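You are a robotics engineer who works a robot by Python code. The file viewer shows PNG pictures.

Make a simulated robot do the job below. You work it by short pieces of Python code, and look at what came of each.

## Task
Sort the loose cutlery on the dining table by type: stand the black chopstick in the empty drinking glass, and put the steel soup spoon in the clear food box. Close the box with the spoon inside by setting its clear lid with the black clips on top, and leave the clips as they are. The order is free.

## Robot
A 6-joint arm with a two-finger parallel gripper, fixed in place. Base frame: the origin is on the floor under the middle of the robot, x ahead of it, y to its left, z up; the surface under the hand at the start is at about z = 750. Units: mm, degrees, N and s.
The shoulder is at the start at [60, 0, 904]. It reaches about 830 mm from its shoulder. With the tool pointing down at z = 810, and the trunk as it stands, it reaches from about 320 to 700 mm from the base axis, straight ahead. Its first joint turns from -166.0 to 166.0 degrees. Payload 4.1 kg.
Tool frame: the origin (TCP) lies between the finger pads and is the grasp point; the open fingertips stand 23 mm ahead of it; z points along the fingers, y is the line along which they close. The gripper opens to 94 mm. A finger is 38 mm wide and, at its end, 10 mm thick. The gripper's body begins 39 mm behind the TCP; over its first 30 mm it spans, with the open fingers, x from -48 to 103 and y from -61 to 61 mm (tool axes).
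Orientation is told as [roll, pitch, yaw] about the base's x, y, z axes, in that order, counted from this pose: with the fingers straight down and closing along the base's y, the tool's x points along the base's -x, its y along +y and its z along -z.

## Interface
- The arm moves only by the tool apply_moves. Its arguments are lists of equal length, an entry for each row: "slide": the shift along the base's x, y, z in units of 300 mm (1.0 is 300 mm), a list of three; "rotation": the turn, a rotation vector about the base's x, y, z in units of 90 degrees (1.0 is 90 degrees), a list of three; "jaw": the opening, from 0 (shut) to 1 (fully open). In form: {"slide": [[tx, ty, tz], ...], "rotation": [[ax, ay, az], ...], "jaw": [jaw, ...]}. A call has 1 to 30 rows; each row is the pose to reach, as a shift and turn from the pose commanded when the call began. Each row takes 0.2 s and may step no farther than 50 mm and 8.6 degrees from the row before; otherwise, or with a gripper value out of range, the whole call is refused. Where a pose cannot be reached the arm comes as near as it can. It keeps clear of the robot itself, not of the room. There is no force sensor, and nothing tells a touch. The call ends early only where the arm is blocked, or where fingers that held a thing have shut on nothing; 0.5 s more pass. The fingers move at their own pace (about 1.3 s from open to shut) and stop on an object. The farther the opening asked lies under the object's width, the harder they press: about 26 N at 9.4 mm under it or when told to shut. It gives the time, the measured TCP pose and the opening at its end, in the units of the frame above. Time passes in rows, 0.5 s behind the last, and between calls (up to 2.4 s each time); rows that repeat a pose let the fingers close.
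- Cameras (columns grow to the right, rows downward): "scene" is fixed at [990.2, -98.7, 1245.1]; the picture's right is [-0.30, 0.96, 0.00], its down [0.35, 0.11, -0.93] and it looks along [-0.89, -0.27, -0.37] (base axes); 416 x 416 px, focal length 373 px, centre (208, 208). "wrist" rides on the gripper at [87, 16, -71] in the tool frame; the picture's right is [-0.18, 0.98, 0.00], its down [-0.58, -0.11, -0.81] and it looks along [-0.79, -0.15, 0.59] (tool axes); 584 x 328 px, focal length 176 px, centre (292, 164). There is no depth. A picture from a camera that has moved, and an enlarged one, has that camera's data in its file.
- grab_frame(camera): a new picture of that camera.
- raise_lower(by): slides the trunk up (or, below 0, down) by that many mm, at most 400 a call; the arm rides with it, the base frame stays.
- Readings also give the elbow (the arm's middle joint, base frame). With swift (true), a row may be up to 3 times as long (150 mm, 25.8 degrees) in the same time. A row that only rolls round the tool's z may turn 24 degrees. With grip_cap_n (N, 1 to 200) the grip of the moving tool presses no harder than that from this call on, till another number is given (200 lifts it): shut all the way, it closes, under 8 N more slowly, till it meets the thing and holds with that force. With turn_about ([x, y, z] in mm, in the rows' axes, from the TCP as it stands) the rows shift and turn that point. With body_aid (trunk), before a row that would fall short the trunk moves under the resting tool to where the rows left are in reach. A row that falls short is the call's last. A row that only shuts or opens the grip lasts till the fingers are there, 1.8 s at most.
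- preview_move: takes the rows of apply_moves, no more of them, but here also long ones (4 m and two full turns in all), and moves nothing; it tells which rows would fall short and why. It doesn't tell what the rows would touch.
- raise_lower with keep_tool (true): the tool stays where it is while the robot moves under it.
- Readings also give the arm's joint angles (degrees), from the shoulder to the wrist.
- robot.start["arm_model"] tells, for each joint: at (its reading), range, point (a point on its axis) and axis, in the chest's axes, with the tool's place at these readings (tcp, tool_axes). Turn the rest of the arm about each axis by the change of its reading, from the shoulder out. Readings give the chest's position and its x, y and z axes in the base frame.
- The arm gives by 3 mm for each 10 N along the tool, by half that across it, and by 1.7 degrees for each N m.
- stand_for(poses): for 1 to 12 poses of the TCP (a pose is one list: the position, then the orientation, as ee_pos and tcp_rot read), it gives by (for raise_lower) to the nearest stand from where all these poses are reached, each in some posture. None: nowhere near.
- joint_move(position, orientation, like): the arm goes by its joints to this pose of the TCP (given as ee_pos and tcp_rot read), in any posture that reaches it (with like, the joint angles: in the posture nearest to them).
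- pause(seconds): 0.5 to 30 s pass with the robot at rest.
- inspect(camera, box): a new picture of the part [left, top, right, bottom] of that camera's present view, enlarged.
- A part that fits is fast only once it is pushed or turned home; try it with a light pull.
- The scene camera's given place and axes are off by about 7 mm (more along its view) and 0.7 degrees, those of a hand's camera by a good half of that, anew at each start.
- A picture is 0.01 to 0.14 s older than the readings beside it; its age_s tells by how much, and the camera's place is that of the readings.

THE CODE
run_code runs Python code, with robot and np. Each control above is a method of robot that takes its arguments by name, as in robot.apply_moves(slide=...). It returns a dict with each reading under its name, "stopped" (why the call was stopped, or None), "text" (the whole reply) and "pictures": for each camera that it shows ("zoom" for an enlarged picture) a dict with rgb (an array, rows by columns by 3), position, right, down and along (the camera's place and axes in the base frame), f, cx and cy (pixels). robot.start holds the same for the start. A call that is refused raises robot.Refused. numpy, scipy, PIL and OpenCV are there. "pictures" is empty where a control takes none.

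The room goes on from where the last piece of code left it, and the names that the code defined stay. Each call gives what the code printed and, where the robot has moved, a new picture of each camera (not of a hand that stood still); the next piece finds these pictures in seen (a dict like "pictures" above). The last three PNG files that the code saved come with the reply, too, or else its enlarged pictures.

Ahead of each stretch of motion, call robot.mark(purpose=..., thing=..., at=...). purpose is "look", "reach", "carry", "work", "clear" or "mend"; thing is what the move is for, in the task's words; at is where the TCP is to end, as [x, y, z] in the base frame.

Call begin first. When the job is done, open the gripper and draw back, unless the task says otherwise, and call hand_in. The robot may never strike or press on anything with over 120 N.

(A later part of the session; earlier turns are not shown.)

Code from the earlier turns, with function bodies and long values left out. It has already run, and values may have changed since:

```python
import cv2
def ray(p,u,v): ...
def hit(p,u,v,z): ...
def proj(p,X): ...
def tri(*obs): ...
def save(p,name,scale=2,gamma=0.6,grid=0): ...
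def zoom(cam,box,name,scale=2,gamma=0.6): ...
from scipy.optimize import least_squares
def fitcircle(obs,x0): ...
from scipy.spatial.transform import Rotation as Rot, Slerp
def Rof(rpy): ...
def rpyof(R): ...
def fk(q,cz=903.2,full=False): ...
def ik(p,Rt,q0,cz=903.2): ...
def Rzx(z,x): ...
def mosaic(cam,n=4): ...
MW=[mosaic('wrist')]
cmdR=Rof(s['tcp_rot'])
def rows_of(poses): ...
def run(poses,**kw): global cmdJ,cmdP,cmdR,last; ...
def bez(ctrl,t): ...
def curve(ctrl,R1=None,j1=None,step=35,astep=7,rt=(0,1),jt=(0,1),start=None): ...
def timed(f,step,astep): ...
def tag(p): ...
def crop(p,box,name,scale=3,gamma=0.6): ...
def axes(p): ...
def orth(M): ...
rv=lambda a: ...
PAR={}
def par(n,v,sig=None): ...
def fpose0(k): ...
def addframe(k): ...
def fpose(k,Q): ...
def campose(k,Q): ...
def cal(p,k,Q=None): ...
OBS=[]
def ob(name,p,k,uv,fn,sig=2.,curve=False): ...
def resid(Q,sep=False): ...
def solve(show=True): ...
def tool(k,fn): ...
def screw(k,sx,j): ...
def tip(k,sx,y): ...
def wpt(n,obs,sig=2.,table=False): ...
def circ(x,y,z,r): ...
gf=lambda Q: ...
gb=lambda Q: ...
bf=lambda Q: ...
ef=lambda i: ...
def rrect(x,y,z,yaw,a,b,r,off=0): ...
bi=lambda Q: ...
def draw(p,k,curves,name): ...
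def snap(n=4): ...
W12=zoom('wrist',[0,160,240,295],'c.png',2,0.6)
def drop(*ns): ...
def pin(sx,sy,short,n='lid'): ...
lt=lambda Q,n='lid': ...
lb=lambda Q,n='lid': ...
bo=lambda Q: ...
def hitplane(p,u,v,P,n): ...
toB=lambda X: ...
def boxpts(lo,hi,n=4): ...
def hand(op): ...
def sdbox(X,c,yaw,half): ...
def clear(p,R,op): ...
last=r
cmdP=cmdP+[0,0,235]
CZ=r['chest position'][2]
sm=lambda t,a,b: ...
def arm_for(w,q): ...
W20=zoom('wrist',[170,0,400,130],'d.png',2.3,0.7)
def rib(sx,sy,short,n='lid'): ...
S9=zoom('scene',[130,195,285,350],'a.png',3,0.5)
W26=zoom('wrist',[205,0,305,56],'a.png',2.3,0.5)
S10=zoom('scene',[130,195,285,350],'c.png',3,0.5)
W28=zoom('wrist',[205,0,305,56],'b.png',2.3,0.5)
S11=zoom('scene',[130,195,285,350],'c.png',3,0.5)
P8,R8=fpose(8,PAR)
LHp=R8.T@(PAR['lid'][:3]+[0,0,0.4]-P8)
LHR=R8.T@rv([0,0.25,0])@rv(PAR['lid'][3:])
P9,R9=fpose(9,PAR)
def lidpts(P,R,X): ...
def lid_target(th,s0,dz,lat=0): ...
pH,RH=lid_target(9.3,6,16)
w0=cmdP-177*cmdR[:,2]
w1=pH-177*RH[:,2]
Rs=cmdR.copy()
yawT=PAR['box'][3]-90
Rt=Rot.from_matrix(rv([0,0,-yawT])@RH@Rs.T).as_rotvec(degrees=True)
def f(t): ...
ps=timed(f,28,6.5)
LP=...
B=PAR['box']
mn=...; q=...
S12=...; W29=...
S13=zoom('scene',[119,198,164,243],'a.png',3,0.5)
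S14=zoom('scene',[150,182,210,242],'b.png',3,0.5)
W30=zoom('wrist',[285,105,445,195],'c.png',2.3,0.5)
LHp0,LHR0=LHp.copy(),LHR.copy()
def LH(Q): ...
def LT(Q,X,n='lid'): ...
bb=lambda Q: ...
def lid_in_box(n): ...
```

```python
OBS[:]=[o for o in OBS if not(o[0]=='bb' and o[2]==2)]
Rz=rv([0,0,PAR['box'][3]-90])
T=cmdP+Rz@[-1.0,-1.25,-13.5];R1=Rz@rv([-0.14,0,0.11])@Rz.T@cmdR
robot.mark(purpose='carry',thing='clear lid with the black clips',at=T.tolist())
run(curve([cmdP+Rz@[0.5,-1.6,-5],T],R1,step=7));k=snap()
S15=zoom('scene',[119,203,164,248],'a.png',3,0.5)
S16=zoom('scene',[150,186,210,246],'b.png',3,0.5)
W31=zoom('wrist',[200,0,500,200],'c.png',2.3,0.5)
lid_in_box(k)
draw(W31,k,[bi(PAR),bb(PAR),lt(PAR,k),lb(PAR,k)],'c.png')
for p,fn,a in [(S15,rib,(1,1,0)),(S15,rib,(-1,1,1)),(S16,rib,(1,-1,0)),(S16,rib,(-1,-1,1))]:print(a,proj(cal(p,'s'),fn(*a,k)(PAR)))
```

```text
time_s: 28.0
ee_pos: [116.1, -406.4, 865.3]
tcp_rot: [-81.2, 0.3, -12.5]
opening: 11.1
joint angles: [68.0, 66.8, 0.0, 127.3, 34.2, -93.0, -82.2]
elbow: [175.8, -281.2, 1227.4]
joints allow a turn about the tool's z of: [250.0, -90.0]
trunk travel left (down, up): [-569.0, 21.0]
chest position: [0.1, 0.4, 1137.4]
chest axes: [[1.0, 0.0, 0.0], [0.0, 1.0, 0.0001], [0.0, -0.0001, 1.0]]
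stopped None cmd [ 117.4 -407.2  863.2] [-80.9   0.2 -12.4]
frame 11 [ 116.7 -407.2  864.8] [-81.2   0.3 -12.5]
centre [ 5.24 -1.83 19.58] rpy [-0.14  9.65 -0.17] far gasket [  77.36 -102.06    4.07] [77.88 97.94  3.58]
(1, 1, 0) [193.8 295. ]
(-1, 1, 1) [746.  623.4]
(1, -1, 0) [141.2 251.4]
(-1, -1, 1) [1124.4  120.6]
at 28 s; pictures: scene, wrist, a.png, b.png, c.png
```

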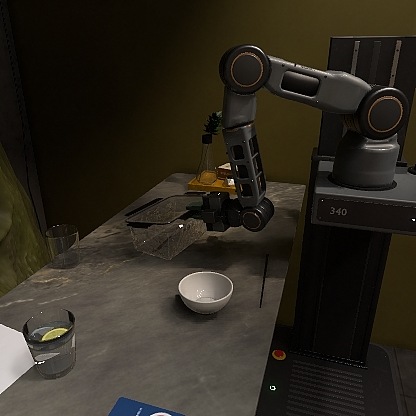

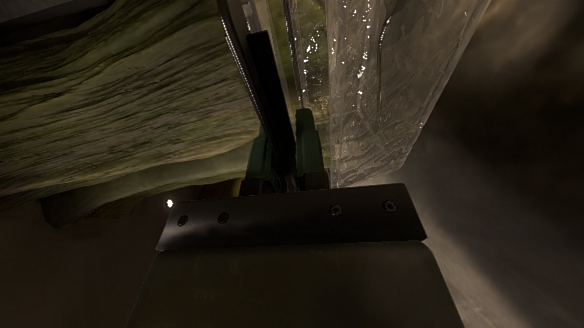

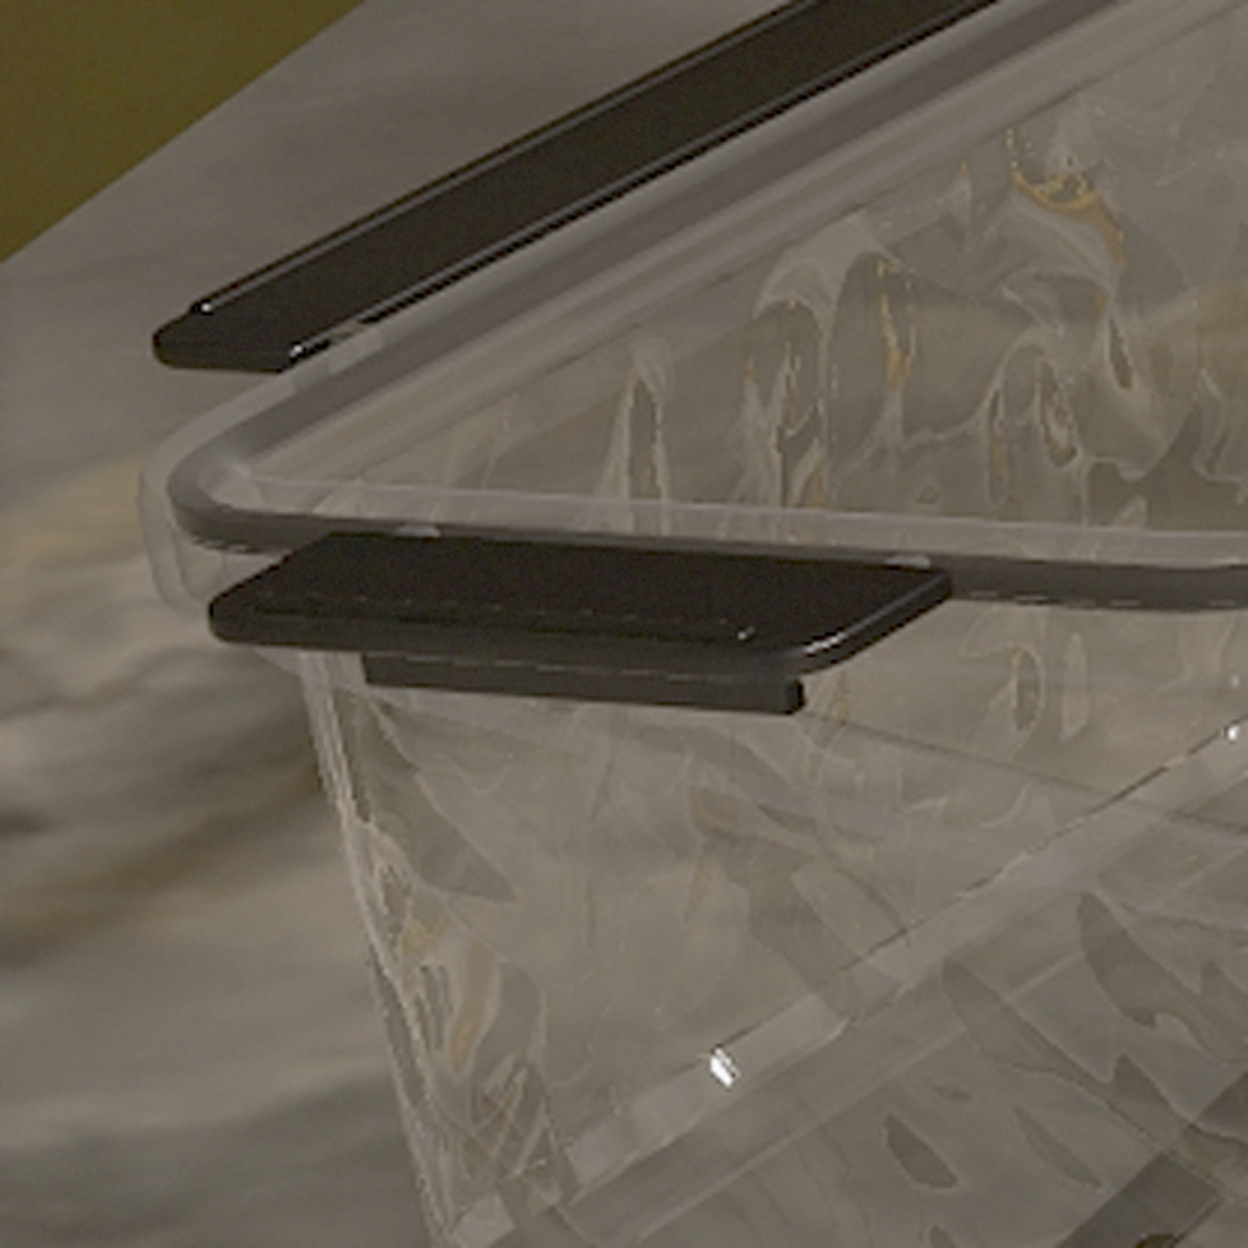

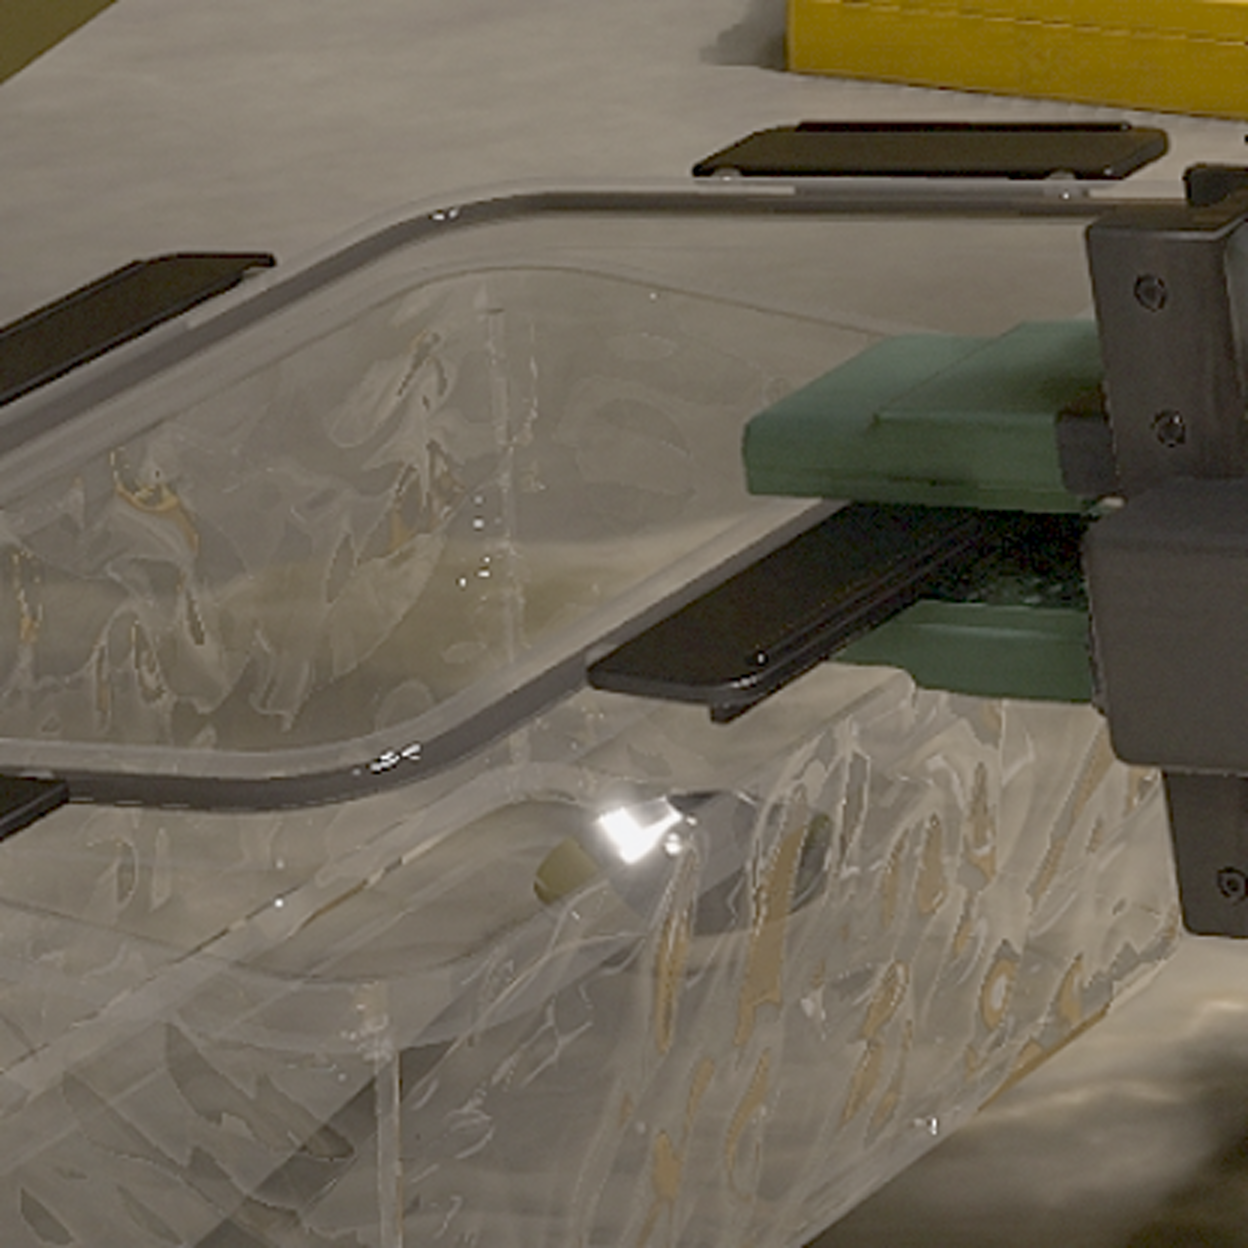

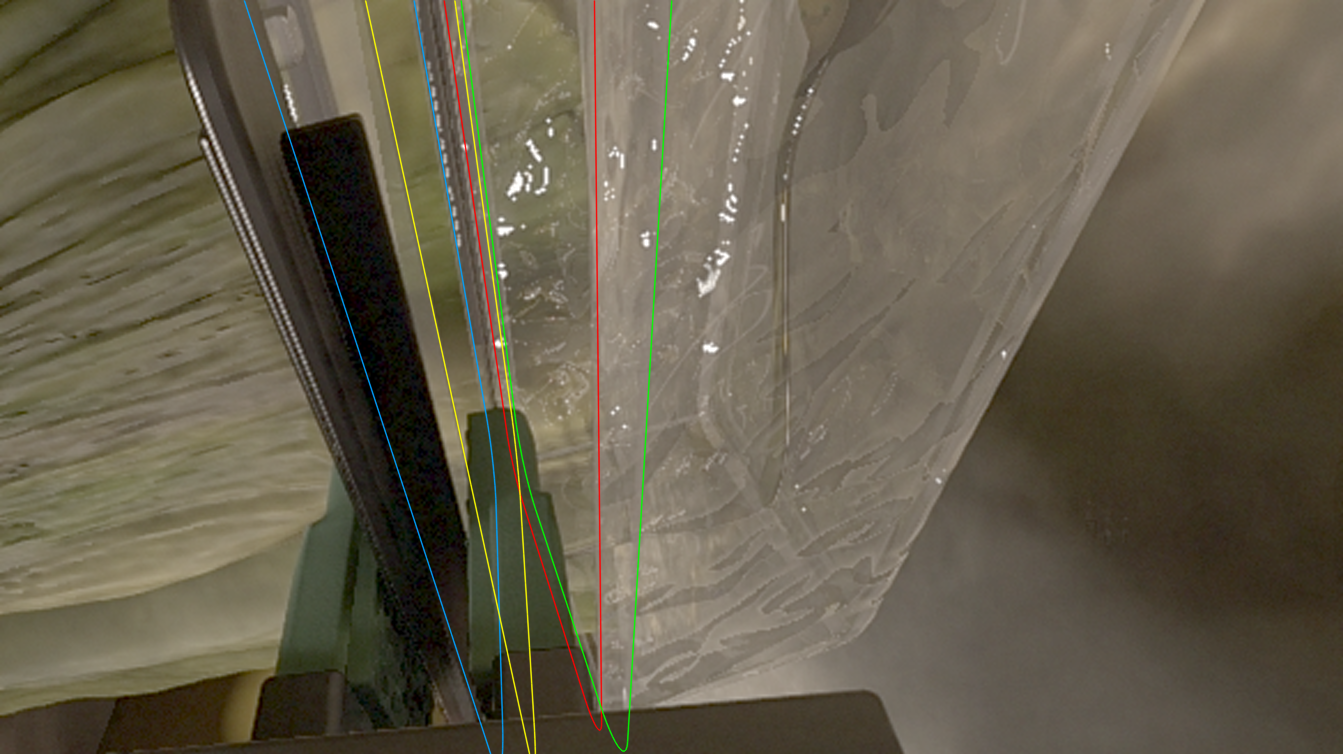

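```python
for p,fn,a,uv in [(S15,rib,(1,1,0),(200,304)),(S15,pin,(1,1,0),(356,339)),(S15,pin,(1,1,1),(421,536)),(S15,pin,(-1,1,1),(907,567)),(S15,rib,(-1,1,1),(747,632)),(S16,rib,(1,-1,0),(143,261)),(S16,pin,(1,-1,0),(250,277)),(S16,pin,(1,-1,1),(724,179)),(S16,pin,(-1,-1,1),(1060,182)),(S16,rib,(-1,-1,1),(1126,124)),(S16,rib,(1,-1,1),(800,124))]:ob('i%s'%(a,),p,'s',uv,fn(*a,11),3 if fn is rib else 5)
for j,uv in [(0,(1150,291)),(1,(1169,428)),(3,(1232,885))]:ob('scr',S16,'s',uv,screw(11,-1,j))
for j,uv in [(0,(1135,283)),(1,(1156,419)),(3,(1222,881))]:ob('scr',S14,'s',uv,screw(10,-1,j))
import io,contextlib
def qsolve(*ns):
    with contextlib.redirect_stdout(io.StringIO()) as b:solve(False)
    print('\n'.join(l for l in b.getvalue().split('\n') if l.split(' ')[0] in ns))
qsolve('box','lh','f10','f11')
for a in resid(PAR,True)[-17:]:print(*a)
lid_in_box(10);lid_in_box(11)
W32=zoom('wrist',[262,10,362,66],'a.png',2.3,0.5)
draw(W32,11,[bi(PAR),bb(PAR),lt(PAR,11),lb(PAR,11)],'b.png')
crop(MW[10],[262*4,40,362*4,264],'c.png',3.36,0.5);
```

```text
box [  99.28 -490.    834.81  -12.33  110.13   70.13   20.42] +- [0.4  0.34 0.31 0.16 0.34 0.3  0.9 ]
f10 [-0.12  0.1  -0.03  0.05  0.06  0.11] +- [0.4  0.31 0.3  0.08 0.08 0.1 ]
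lh [-0.28  0.27  0.12 -0.77 -0.04  0.05] +- [0.31 0.25 0.39 0.12 0.1  0.09]
f11 [ 0.05  0.38 -0.3   0.   -0.03  0.03] +- [0.45 0.33 0.34 0.08 0.08 0.08]
i(1, 1, 0) s [-2.9  0.8]
i(1, 1, 0) s [ 5.2 -3.3]
i(1, 1, 1) s [-6.8  1.5]
i(-1, 1, 1) s [1.1 2.9]
i(-1, 1, 1) s [ 1.8 -0.8]
i(1, -1, 0) s [-0.3 -2.3]
i(1, -1, 0) s [12.  -1.7]
i(1, -1, 1) s [-0.7  0.3]
i(-1, -1, 1) s [-0.8  1.8]
i(-1, -1, 1) s [-0.4  2. ]
i(1, -1, 1) s [ 1.5 -0.8]
scr s [-1.2  0.8]
scr s [-0.9  0.1]
scr s [ 0.8 -1.8]
scr s [-0.4 -1.1]
scr s [-1.3  0.9]
scr s [-0.2 -0. ]
centre [ 4.88  1.36 30.88] rpy [ 0.1  10.12 -0.04] far gasket [ 77.03 -98.69  14.35] [ 77.23 101.31  14.7 ]
centre [ 4.81 -1.51 18.84] rpy [-0.14  9.75 -0.07] far gasket [  77.09 -101.6     3.19] [77.24 98.4   2.72]
at 28 s; pictures: a.png, b.png, c.png
```

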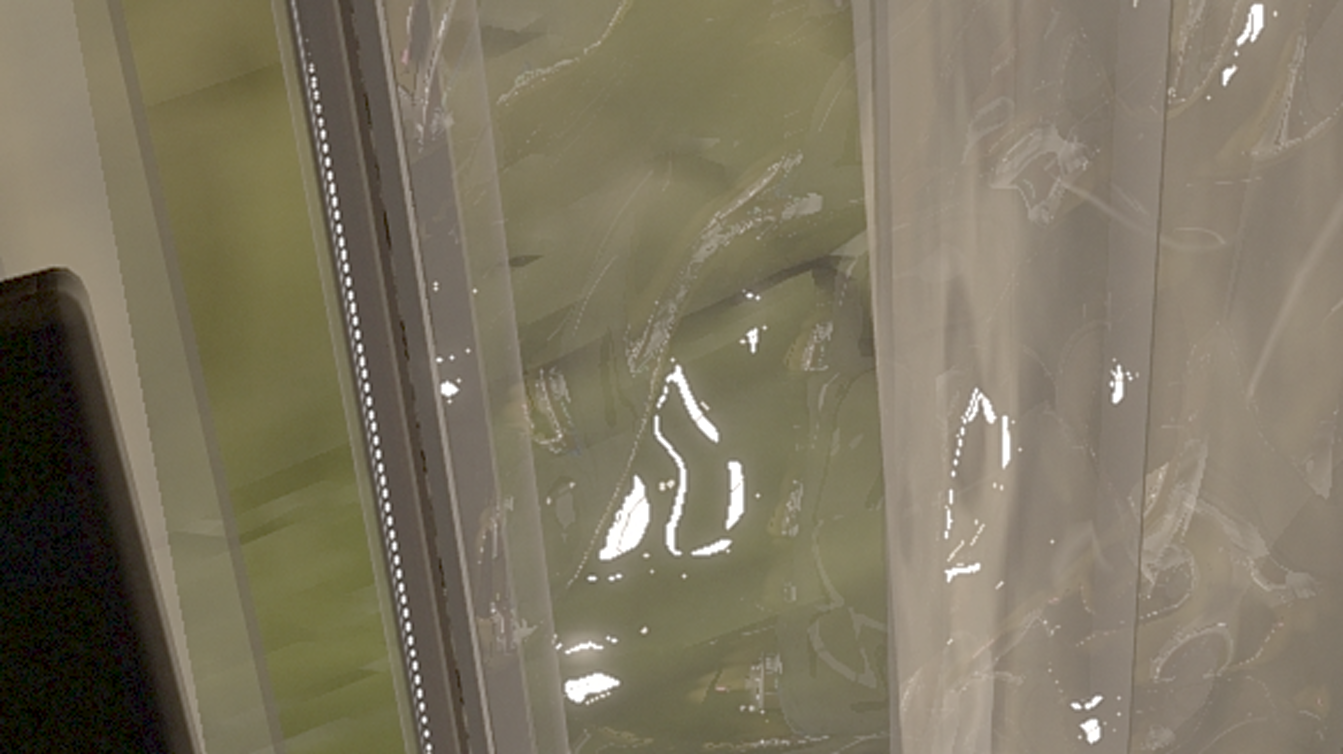

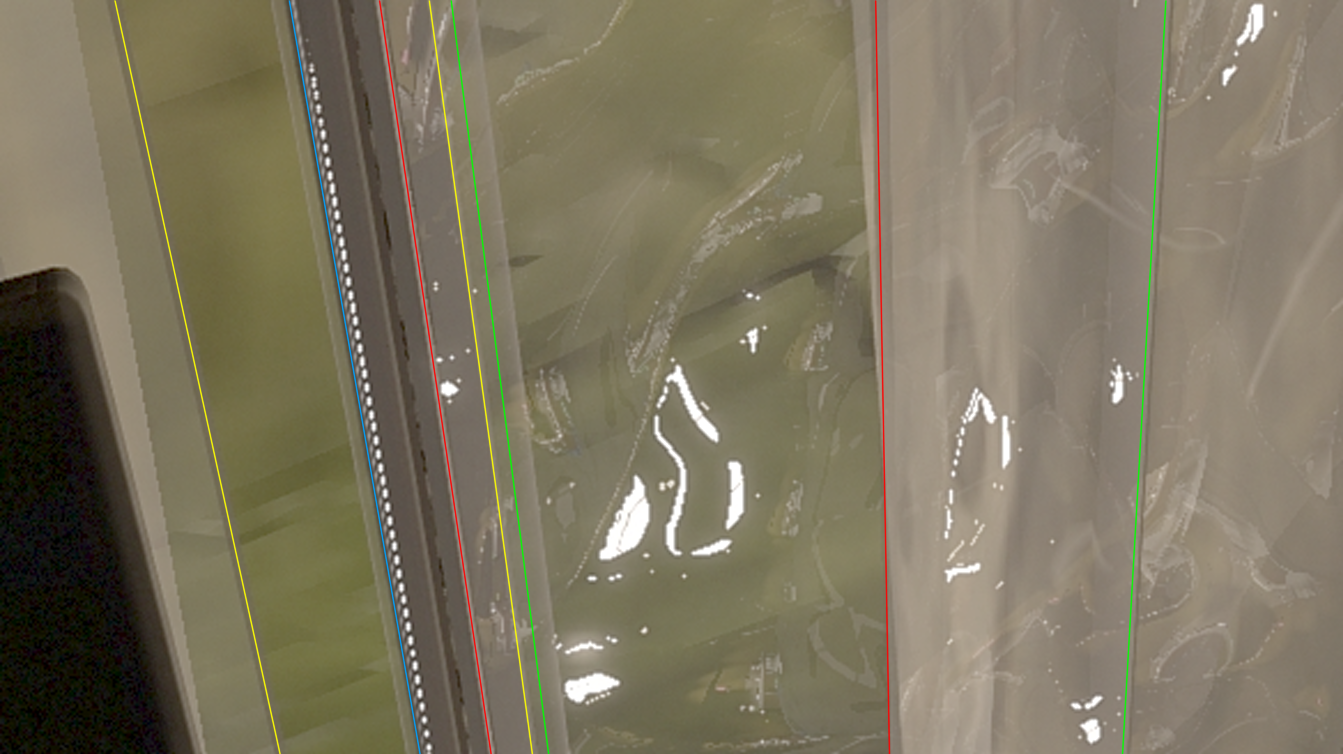

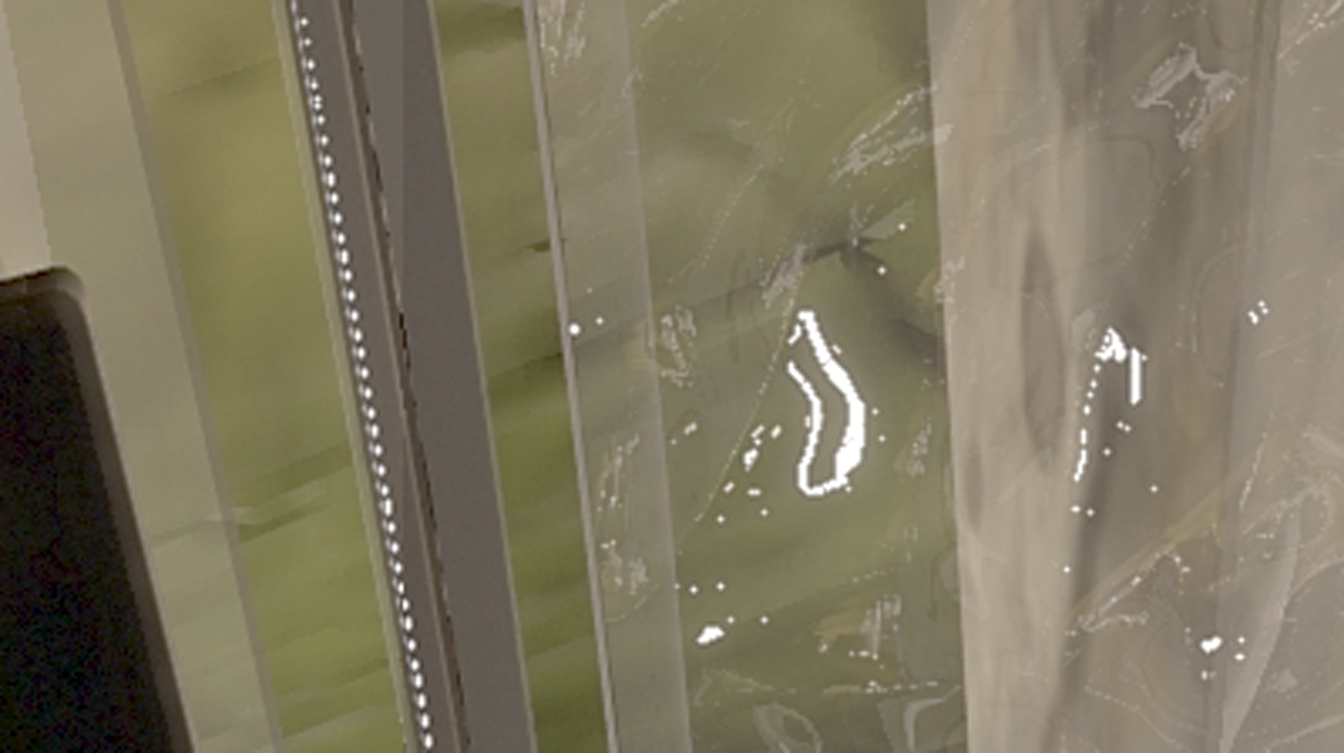

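```python
T=cmdP+Rz@[-1.3,1.0,-2.2]
run([(T,cmdR,0.0)]);k=snap()
S17=zoom('scene',[119,203,164,248],'a.png',3,0.5)
S18=zoom('scene',[150,186,210,246],'b.png',3,0.5)
W33=zoom('wrist',[262,10,362,66],'c.png',2.3,0.5)
def track(a,b,uv,h=40,sr=40):
    u,v=uv;g=lambda p:cv2.copyMakeBorder(cv2.cvtColor(p['rgb'],cv2.COLOR_RGB2GRAY),200,200,200,200,cv2.BORDER_REPLICATE);u+=200;v+=200
    m=cv2.matchTemplate(g(b)[v-h-sr:v+h+sr,u-h-sr:u+h+sr],g(a)[v-h:v+h,u-h:u+h],cv2.TM_CCOEFF_NORMED);_,mx,_,l=cv2.minMaxLoc(m);print(uv,np.array(l)-sr,round(mx,2));return np.array(uv)+l-sr
for p0,p,fn,a,uv in [(S15,S17,rib,(1,1,0),(200,304)),(S15,S17,pin,(1,1,0),(356,339)),(S15,S17,pin,(-1,1,1),(907,567)),(S15,S17,rib,(-1,1,1),(747,632)),(S16,S18,rib,(1,-1,0),(143,261)),(S16,S18,pin,(1,-1,1),(724,179)),(S16,S18,pin,(-1,-1,1),(1060,182)),(S16,S18,rib,(-1,-1,1),(1126,124)),(S16,S18,rib,(1,-1,1),(800,124))]:ob('j%s'%(a,),p,'s',track(p0,p,uv),fn(*a,k),3 if fn is rib else 5)
for j,uv in [(0,(1150,291)),(1,(1169,428))]:ob('scr',S18,'s',track(S16,S18,uv,25),screw(k,-1,j))
qsolve('box','lh','f12');lid_in_box(k)
P,R=fpose(k,PAR);print('tcp',(P-PAR['box'][:3])@Rz,'finger',(np.array([[0,5.5,23],[0,15.5,23],[0,15.5,3],[0,18.5,3]])@R.T+P-PAR['box'][:3])@Rz)
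```

```text
time_s: 28.7
ee_pos: [118.0, -405.0, 863.0]
tcp_rot: [-81.1, 0.2, -12.6]
opening: 11.2
joint angles: [67.7, 67.2, 0.0, 127.1, 34.4, -92.9, -82.1]
elbow: [175.7, -279.8, 1226.1]
joints allow a turn about the tool's z of: [250.0, -90.0]
trunk travel left (down, up): [-569.0, 21.0]
chest position: [0.0, 0.6, 1137.4]
chest axes: [[1.0, 0.0, 0.0001], [0.0, 1.0, -0.0001], [-0.0001, 0.0001, 1.0]]
stopped None cmd [ 118.6 -406.1  861. ] [-80.9   0.2 -12.4]
frame 12 [ 117.9 -405.5  863. ] [-81.1   0.2 -12.6]
(200, 304) [ 3 14] 0.99
(356, 339) [ 6 14] 0.98
(907, 567) [ 6 24] 0.99
(747, 632) [ 5 25] 0.89
(143, 261) [4 9] 0.99
(724, 179) [ 4 12] 0.96
(1060, 182) [ 4 15] 0.95
(1126, 124) [ 4 15] 0.89
(800, 124) [ 4 12] 0.99
(1150, 291) [ 3 19] 0.47
(1169, 428) [ 4 19] 0.67
box [  99.25 -489.97  834.84  -12.34  110.12   70.13   20.43] +- [0.4  0.34 0.29 0.16 0.34 0.3  0.9 ]
lh [-0.31  0.15  0.19 -0.69 -0.05  0.02] +- [0.3  0.25 0.38 0.11 0.1  0.08]
f12 [ 0.18 -0.27 -0.19 -0.17  0.08  0.03] +- [0.47 0.32 0.32 0.11 0.09 0.08]
centre [ 3.59 -0.57 17.31] rpy [-0.15  9.65 -0.15] far gasket [  75.75 -100.78    1.81] [76.2  99.22  1.29]
tcp [-86.3   0.5  28. ] finger [[-64.4   0.3  19.1]
 [-65.9   0.3   9.2]
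 [-85.7   0.4  12.2]
 [-86.2   0.4   9.2]]
at 29 s; pictures: scene, wrist, a.png, b.png, c.png
```

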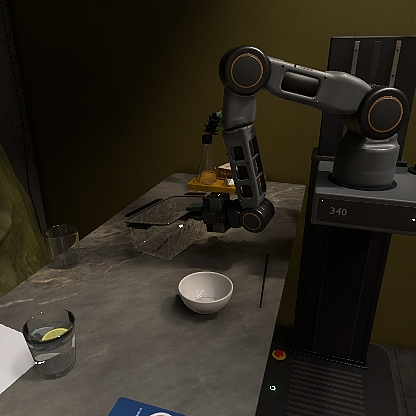

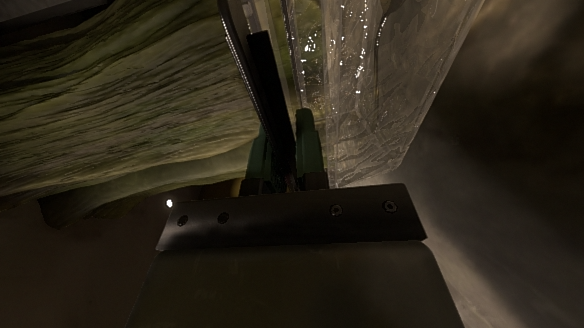

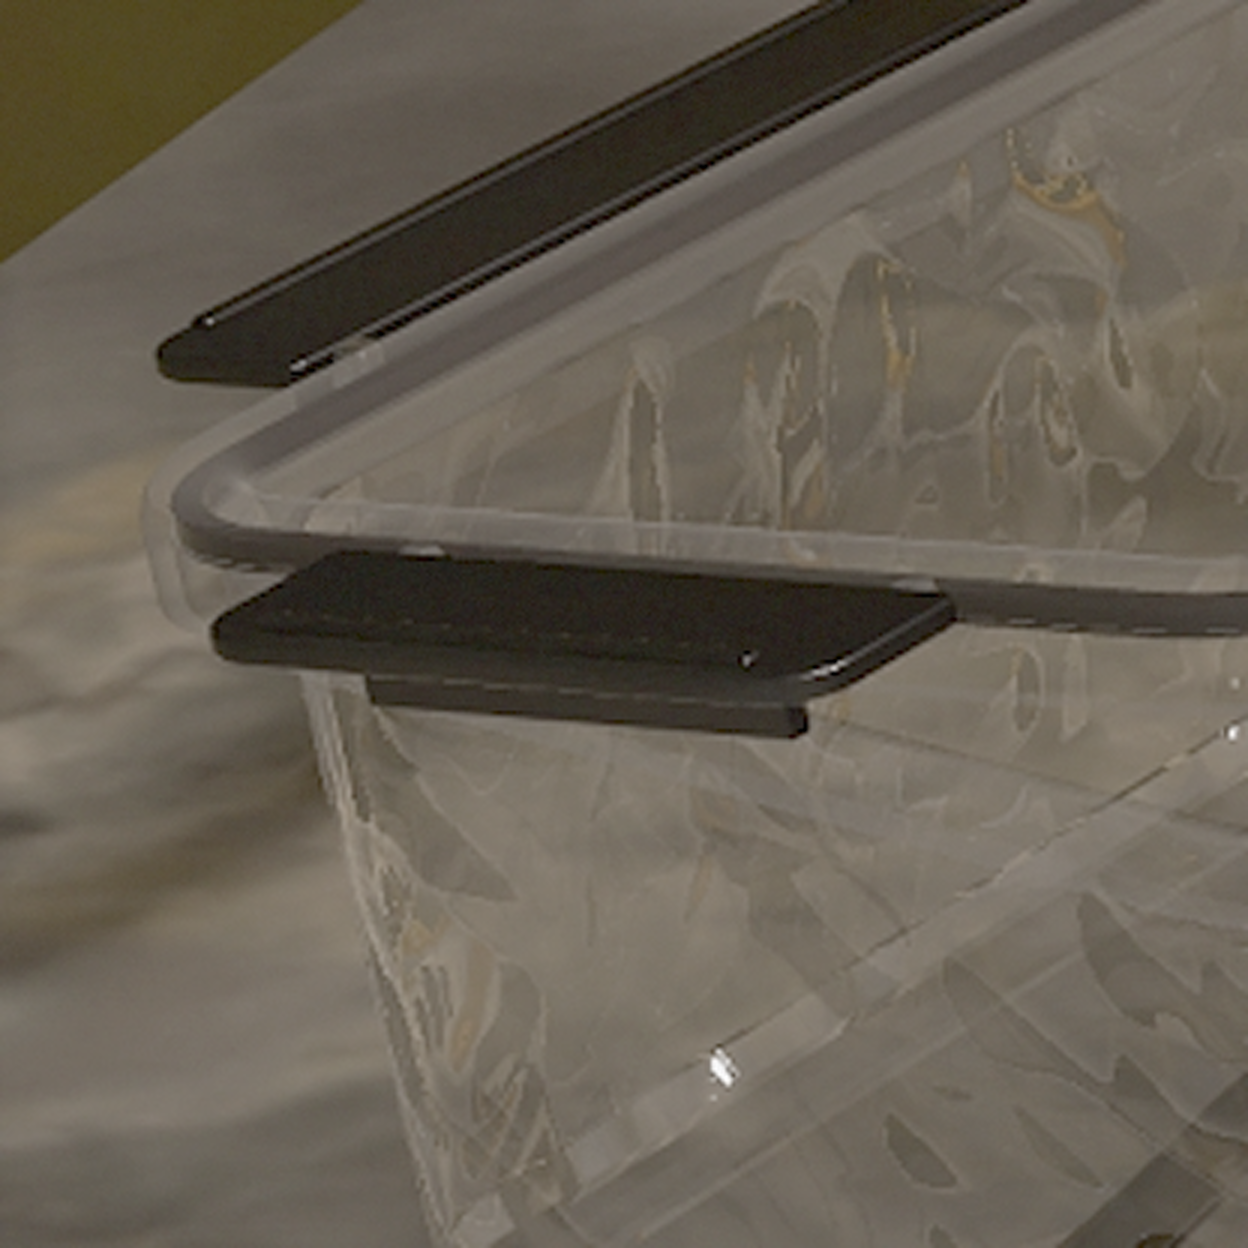

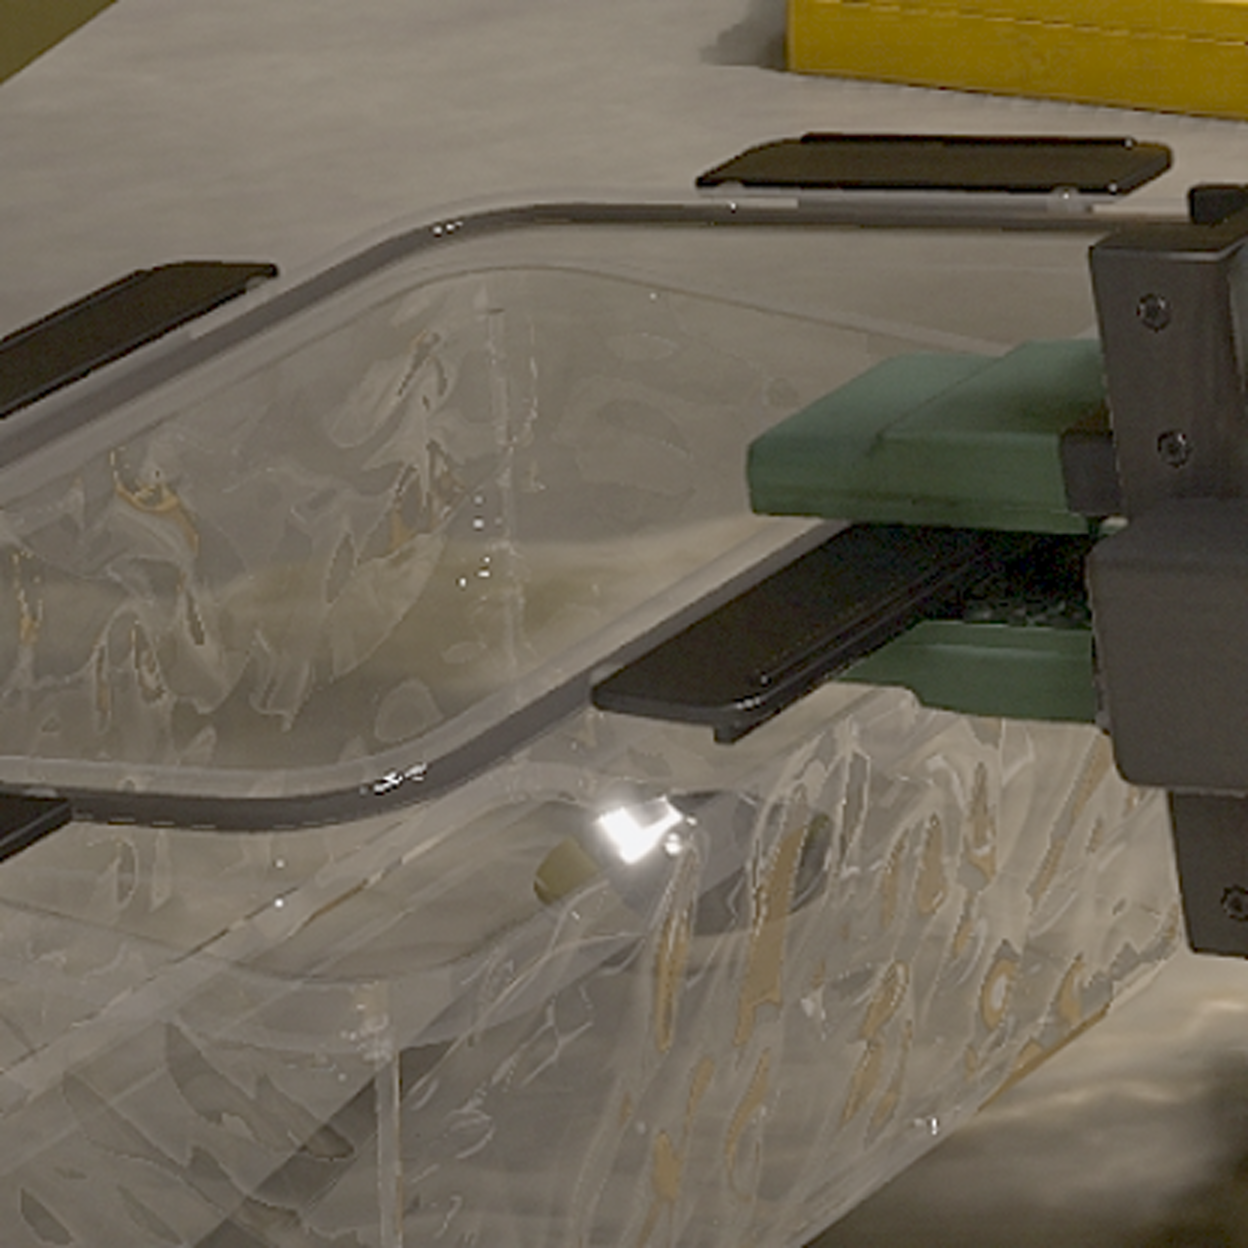

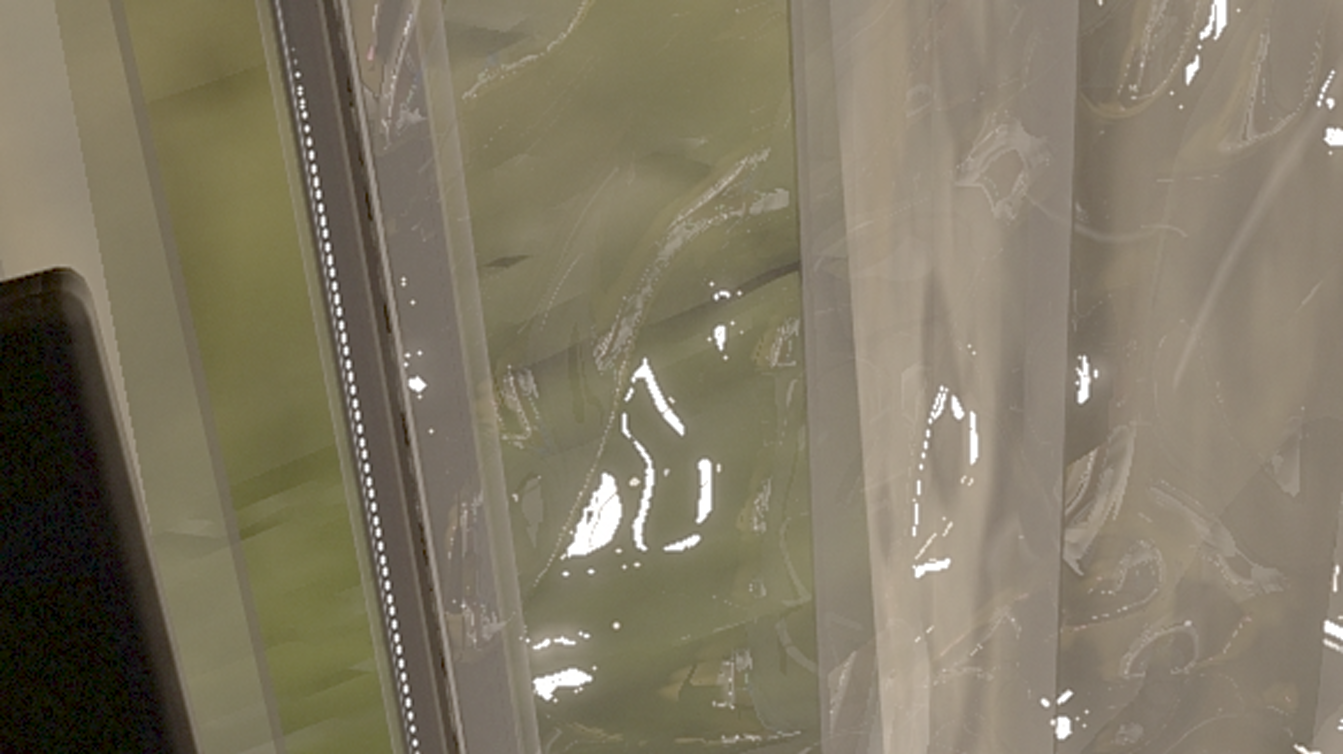

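```python
P12=cmdP.copy()
robot.mark(purpose='clear',thing='clear lid with the black clips',at=(P12+Rz@[-58,0,-24]).tolist())
J=0.225
run([(P12,cmdR,J),(P12+Rz@[-3,0.3,0],cmdR,J),(P12+Rz@[-6.5,0.5,0],cmdR,J),(P12+Rz@[-9,0.5,0],cmdR,J)]);k=snap()
S19=zoom('scene',[119,203,164,248],'a.png',3,0.5)
S20=zoom('scene',[150,186,210,246],'b.png',3,0.5)
W34=zoom('wrist',[200,0,500,200],'c.png',2.3,0.5)
FE=[(0,rib,(1,1,0),(200,304)),(0,pin,(1,1,0),(356,339)),(0,pin,(1,1,1),(421,536)),(0,pin,(-1,1,1),(907,567)),(0,rib,(-1,1,1),(747,632)),(1,rib,(1,-1,0),(143,261)),(1,pin,(1,-1,1),(724,179)),(1,pin,(-1,-1,1),(1060,182)),(1,rib,(-1,-1,1),(1126,124)),(1,rib,(1,-1,1),(800,124))]
def freefit(ims,sr=90,prior=None):
    B=PAR['box'];ref=[S15,S16];data=[]
    for i,fn,a,uv in FE:
        bias=proj(cal(ref[i],'s'),fn(*a,11)(PAR))-uv
        Q=dict(PAR);Q['z']=np.zeros(6);data.append((cal(ims[i],'s'),fn(*a,'z')(Q),track(ref[i],ims[i],uv,40,sr)+bias))
    W=lambda x,X:(np.asarray(X,float)@Rot.from_euler('xyz',x[3:],degrees=True).as_matrix().T+x[:3])
    def f(x):return np.concatenate([(proj(c,W(x,X)@Rz.T+B[:3])-uv)/2 for c,X,uv in data]+([prior(x,W)] if prior else []))
    o=least_squares(f,[2,0,10,0,5,0],loss='cauchy')
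    with np.printoptions(precision=2):print(o.x,'far gasket',W(o.x,[74,0,-3.4]),'res',np.round(o.fun,1))
    return o.x
x=freefit([S19,S20],prior=lambda x,W:[(W(x,[74,0,-3.4])[2]-1.3)/.4])
track(S17,S19,(720,1068));track(S18,S20,(480,550));
```

```text
time_s: 30.2
ee_pos: [121.0, -396.5, 863.0]
tcp_rot: [-81.0, 0.2, -12.5]
opening: 21.8
joint angles: [66.4, 67.3, 0.0, 128.3, 35.8, -93.7, -81.1]
elbow: [182.7, -277.7, 1225.9]
joints allow a turn about the tool's z of: [250.0, -90.0]
trunk travel left (down, up): [-569.0, 21.0]
chest position: [0.0, 0.4, 1137.4]
chest axes: [[1.0, 0.0, 0.0001], [0.0, 1.0, 0.0001], [-0.0001, -0.0001, 1.0]]
stopped None cmd [ 121.  -397.4  861. ] [-80.9   0.2 -12.4]
frame 13 [ 120.6 -396.7  862.9] [-81.    0.3 -12.5]
(200, 304) [14  5] 0.98
(356, 339) [13 14] 0.97
(421, 536) [13 36] 0.97
(907, 567) [19 65] 0.97
(747, 632) [15 64] 0.89
(143, 261) [16  5] 0.99
(724, 179) [17 26] 0.94
(1060, 182) [20 44] 0.9
(1126, 124) [23 44] 0.91
(800, 124) [12 27] 0.98
[ 2.21 -1.02 14.21 -0.08  7.32 -0.54] far gasket [75.17 -1.71  1.41] res [-0.1 -0.1  0.5 -0.   0.2 -0.  -1.7 -0.3  0.2  0.3 -0.3  0.2  0.6  0.2
 -0.2  0.2 -1.1 -0.1  3.7 -0.2  0.3]
(720, 1068) [0 0] 0.99
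(480, 550) [0 0] 0.99
at 30 s; pictures: scene, wrist, a.png, b.png, c.png
```

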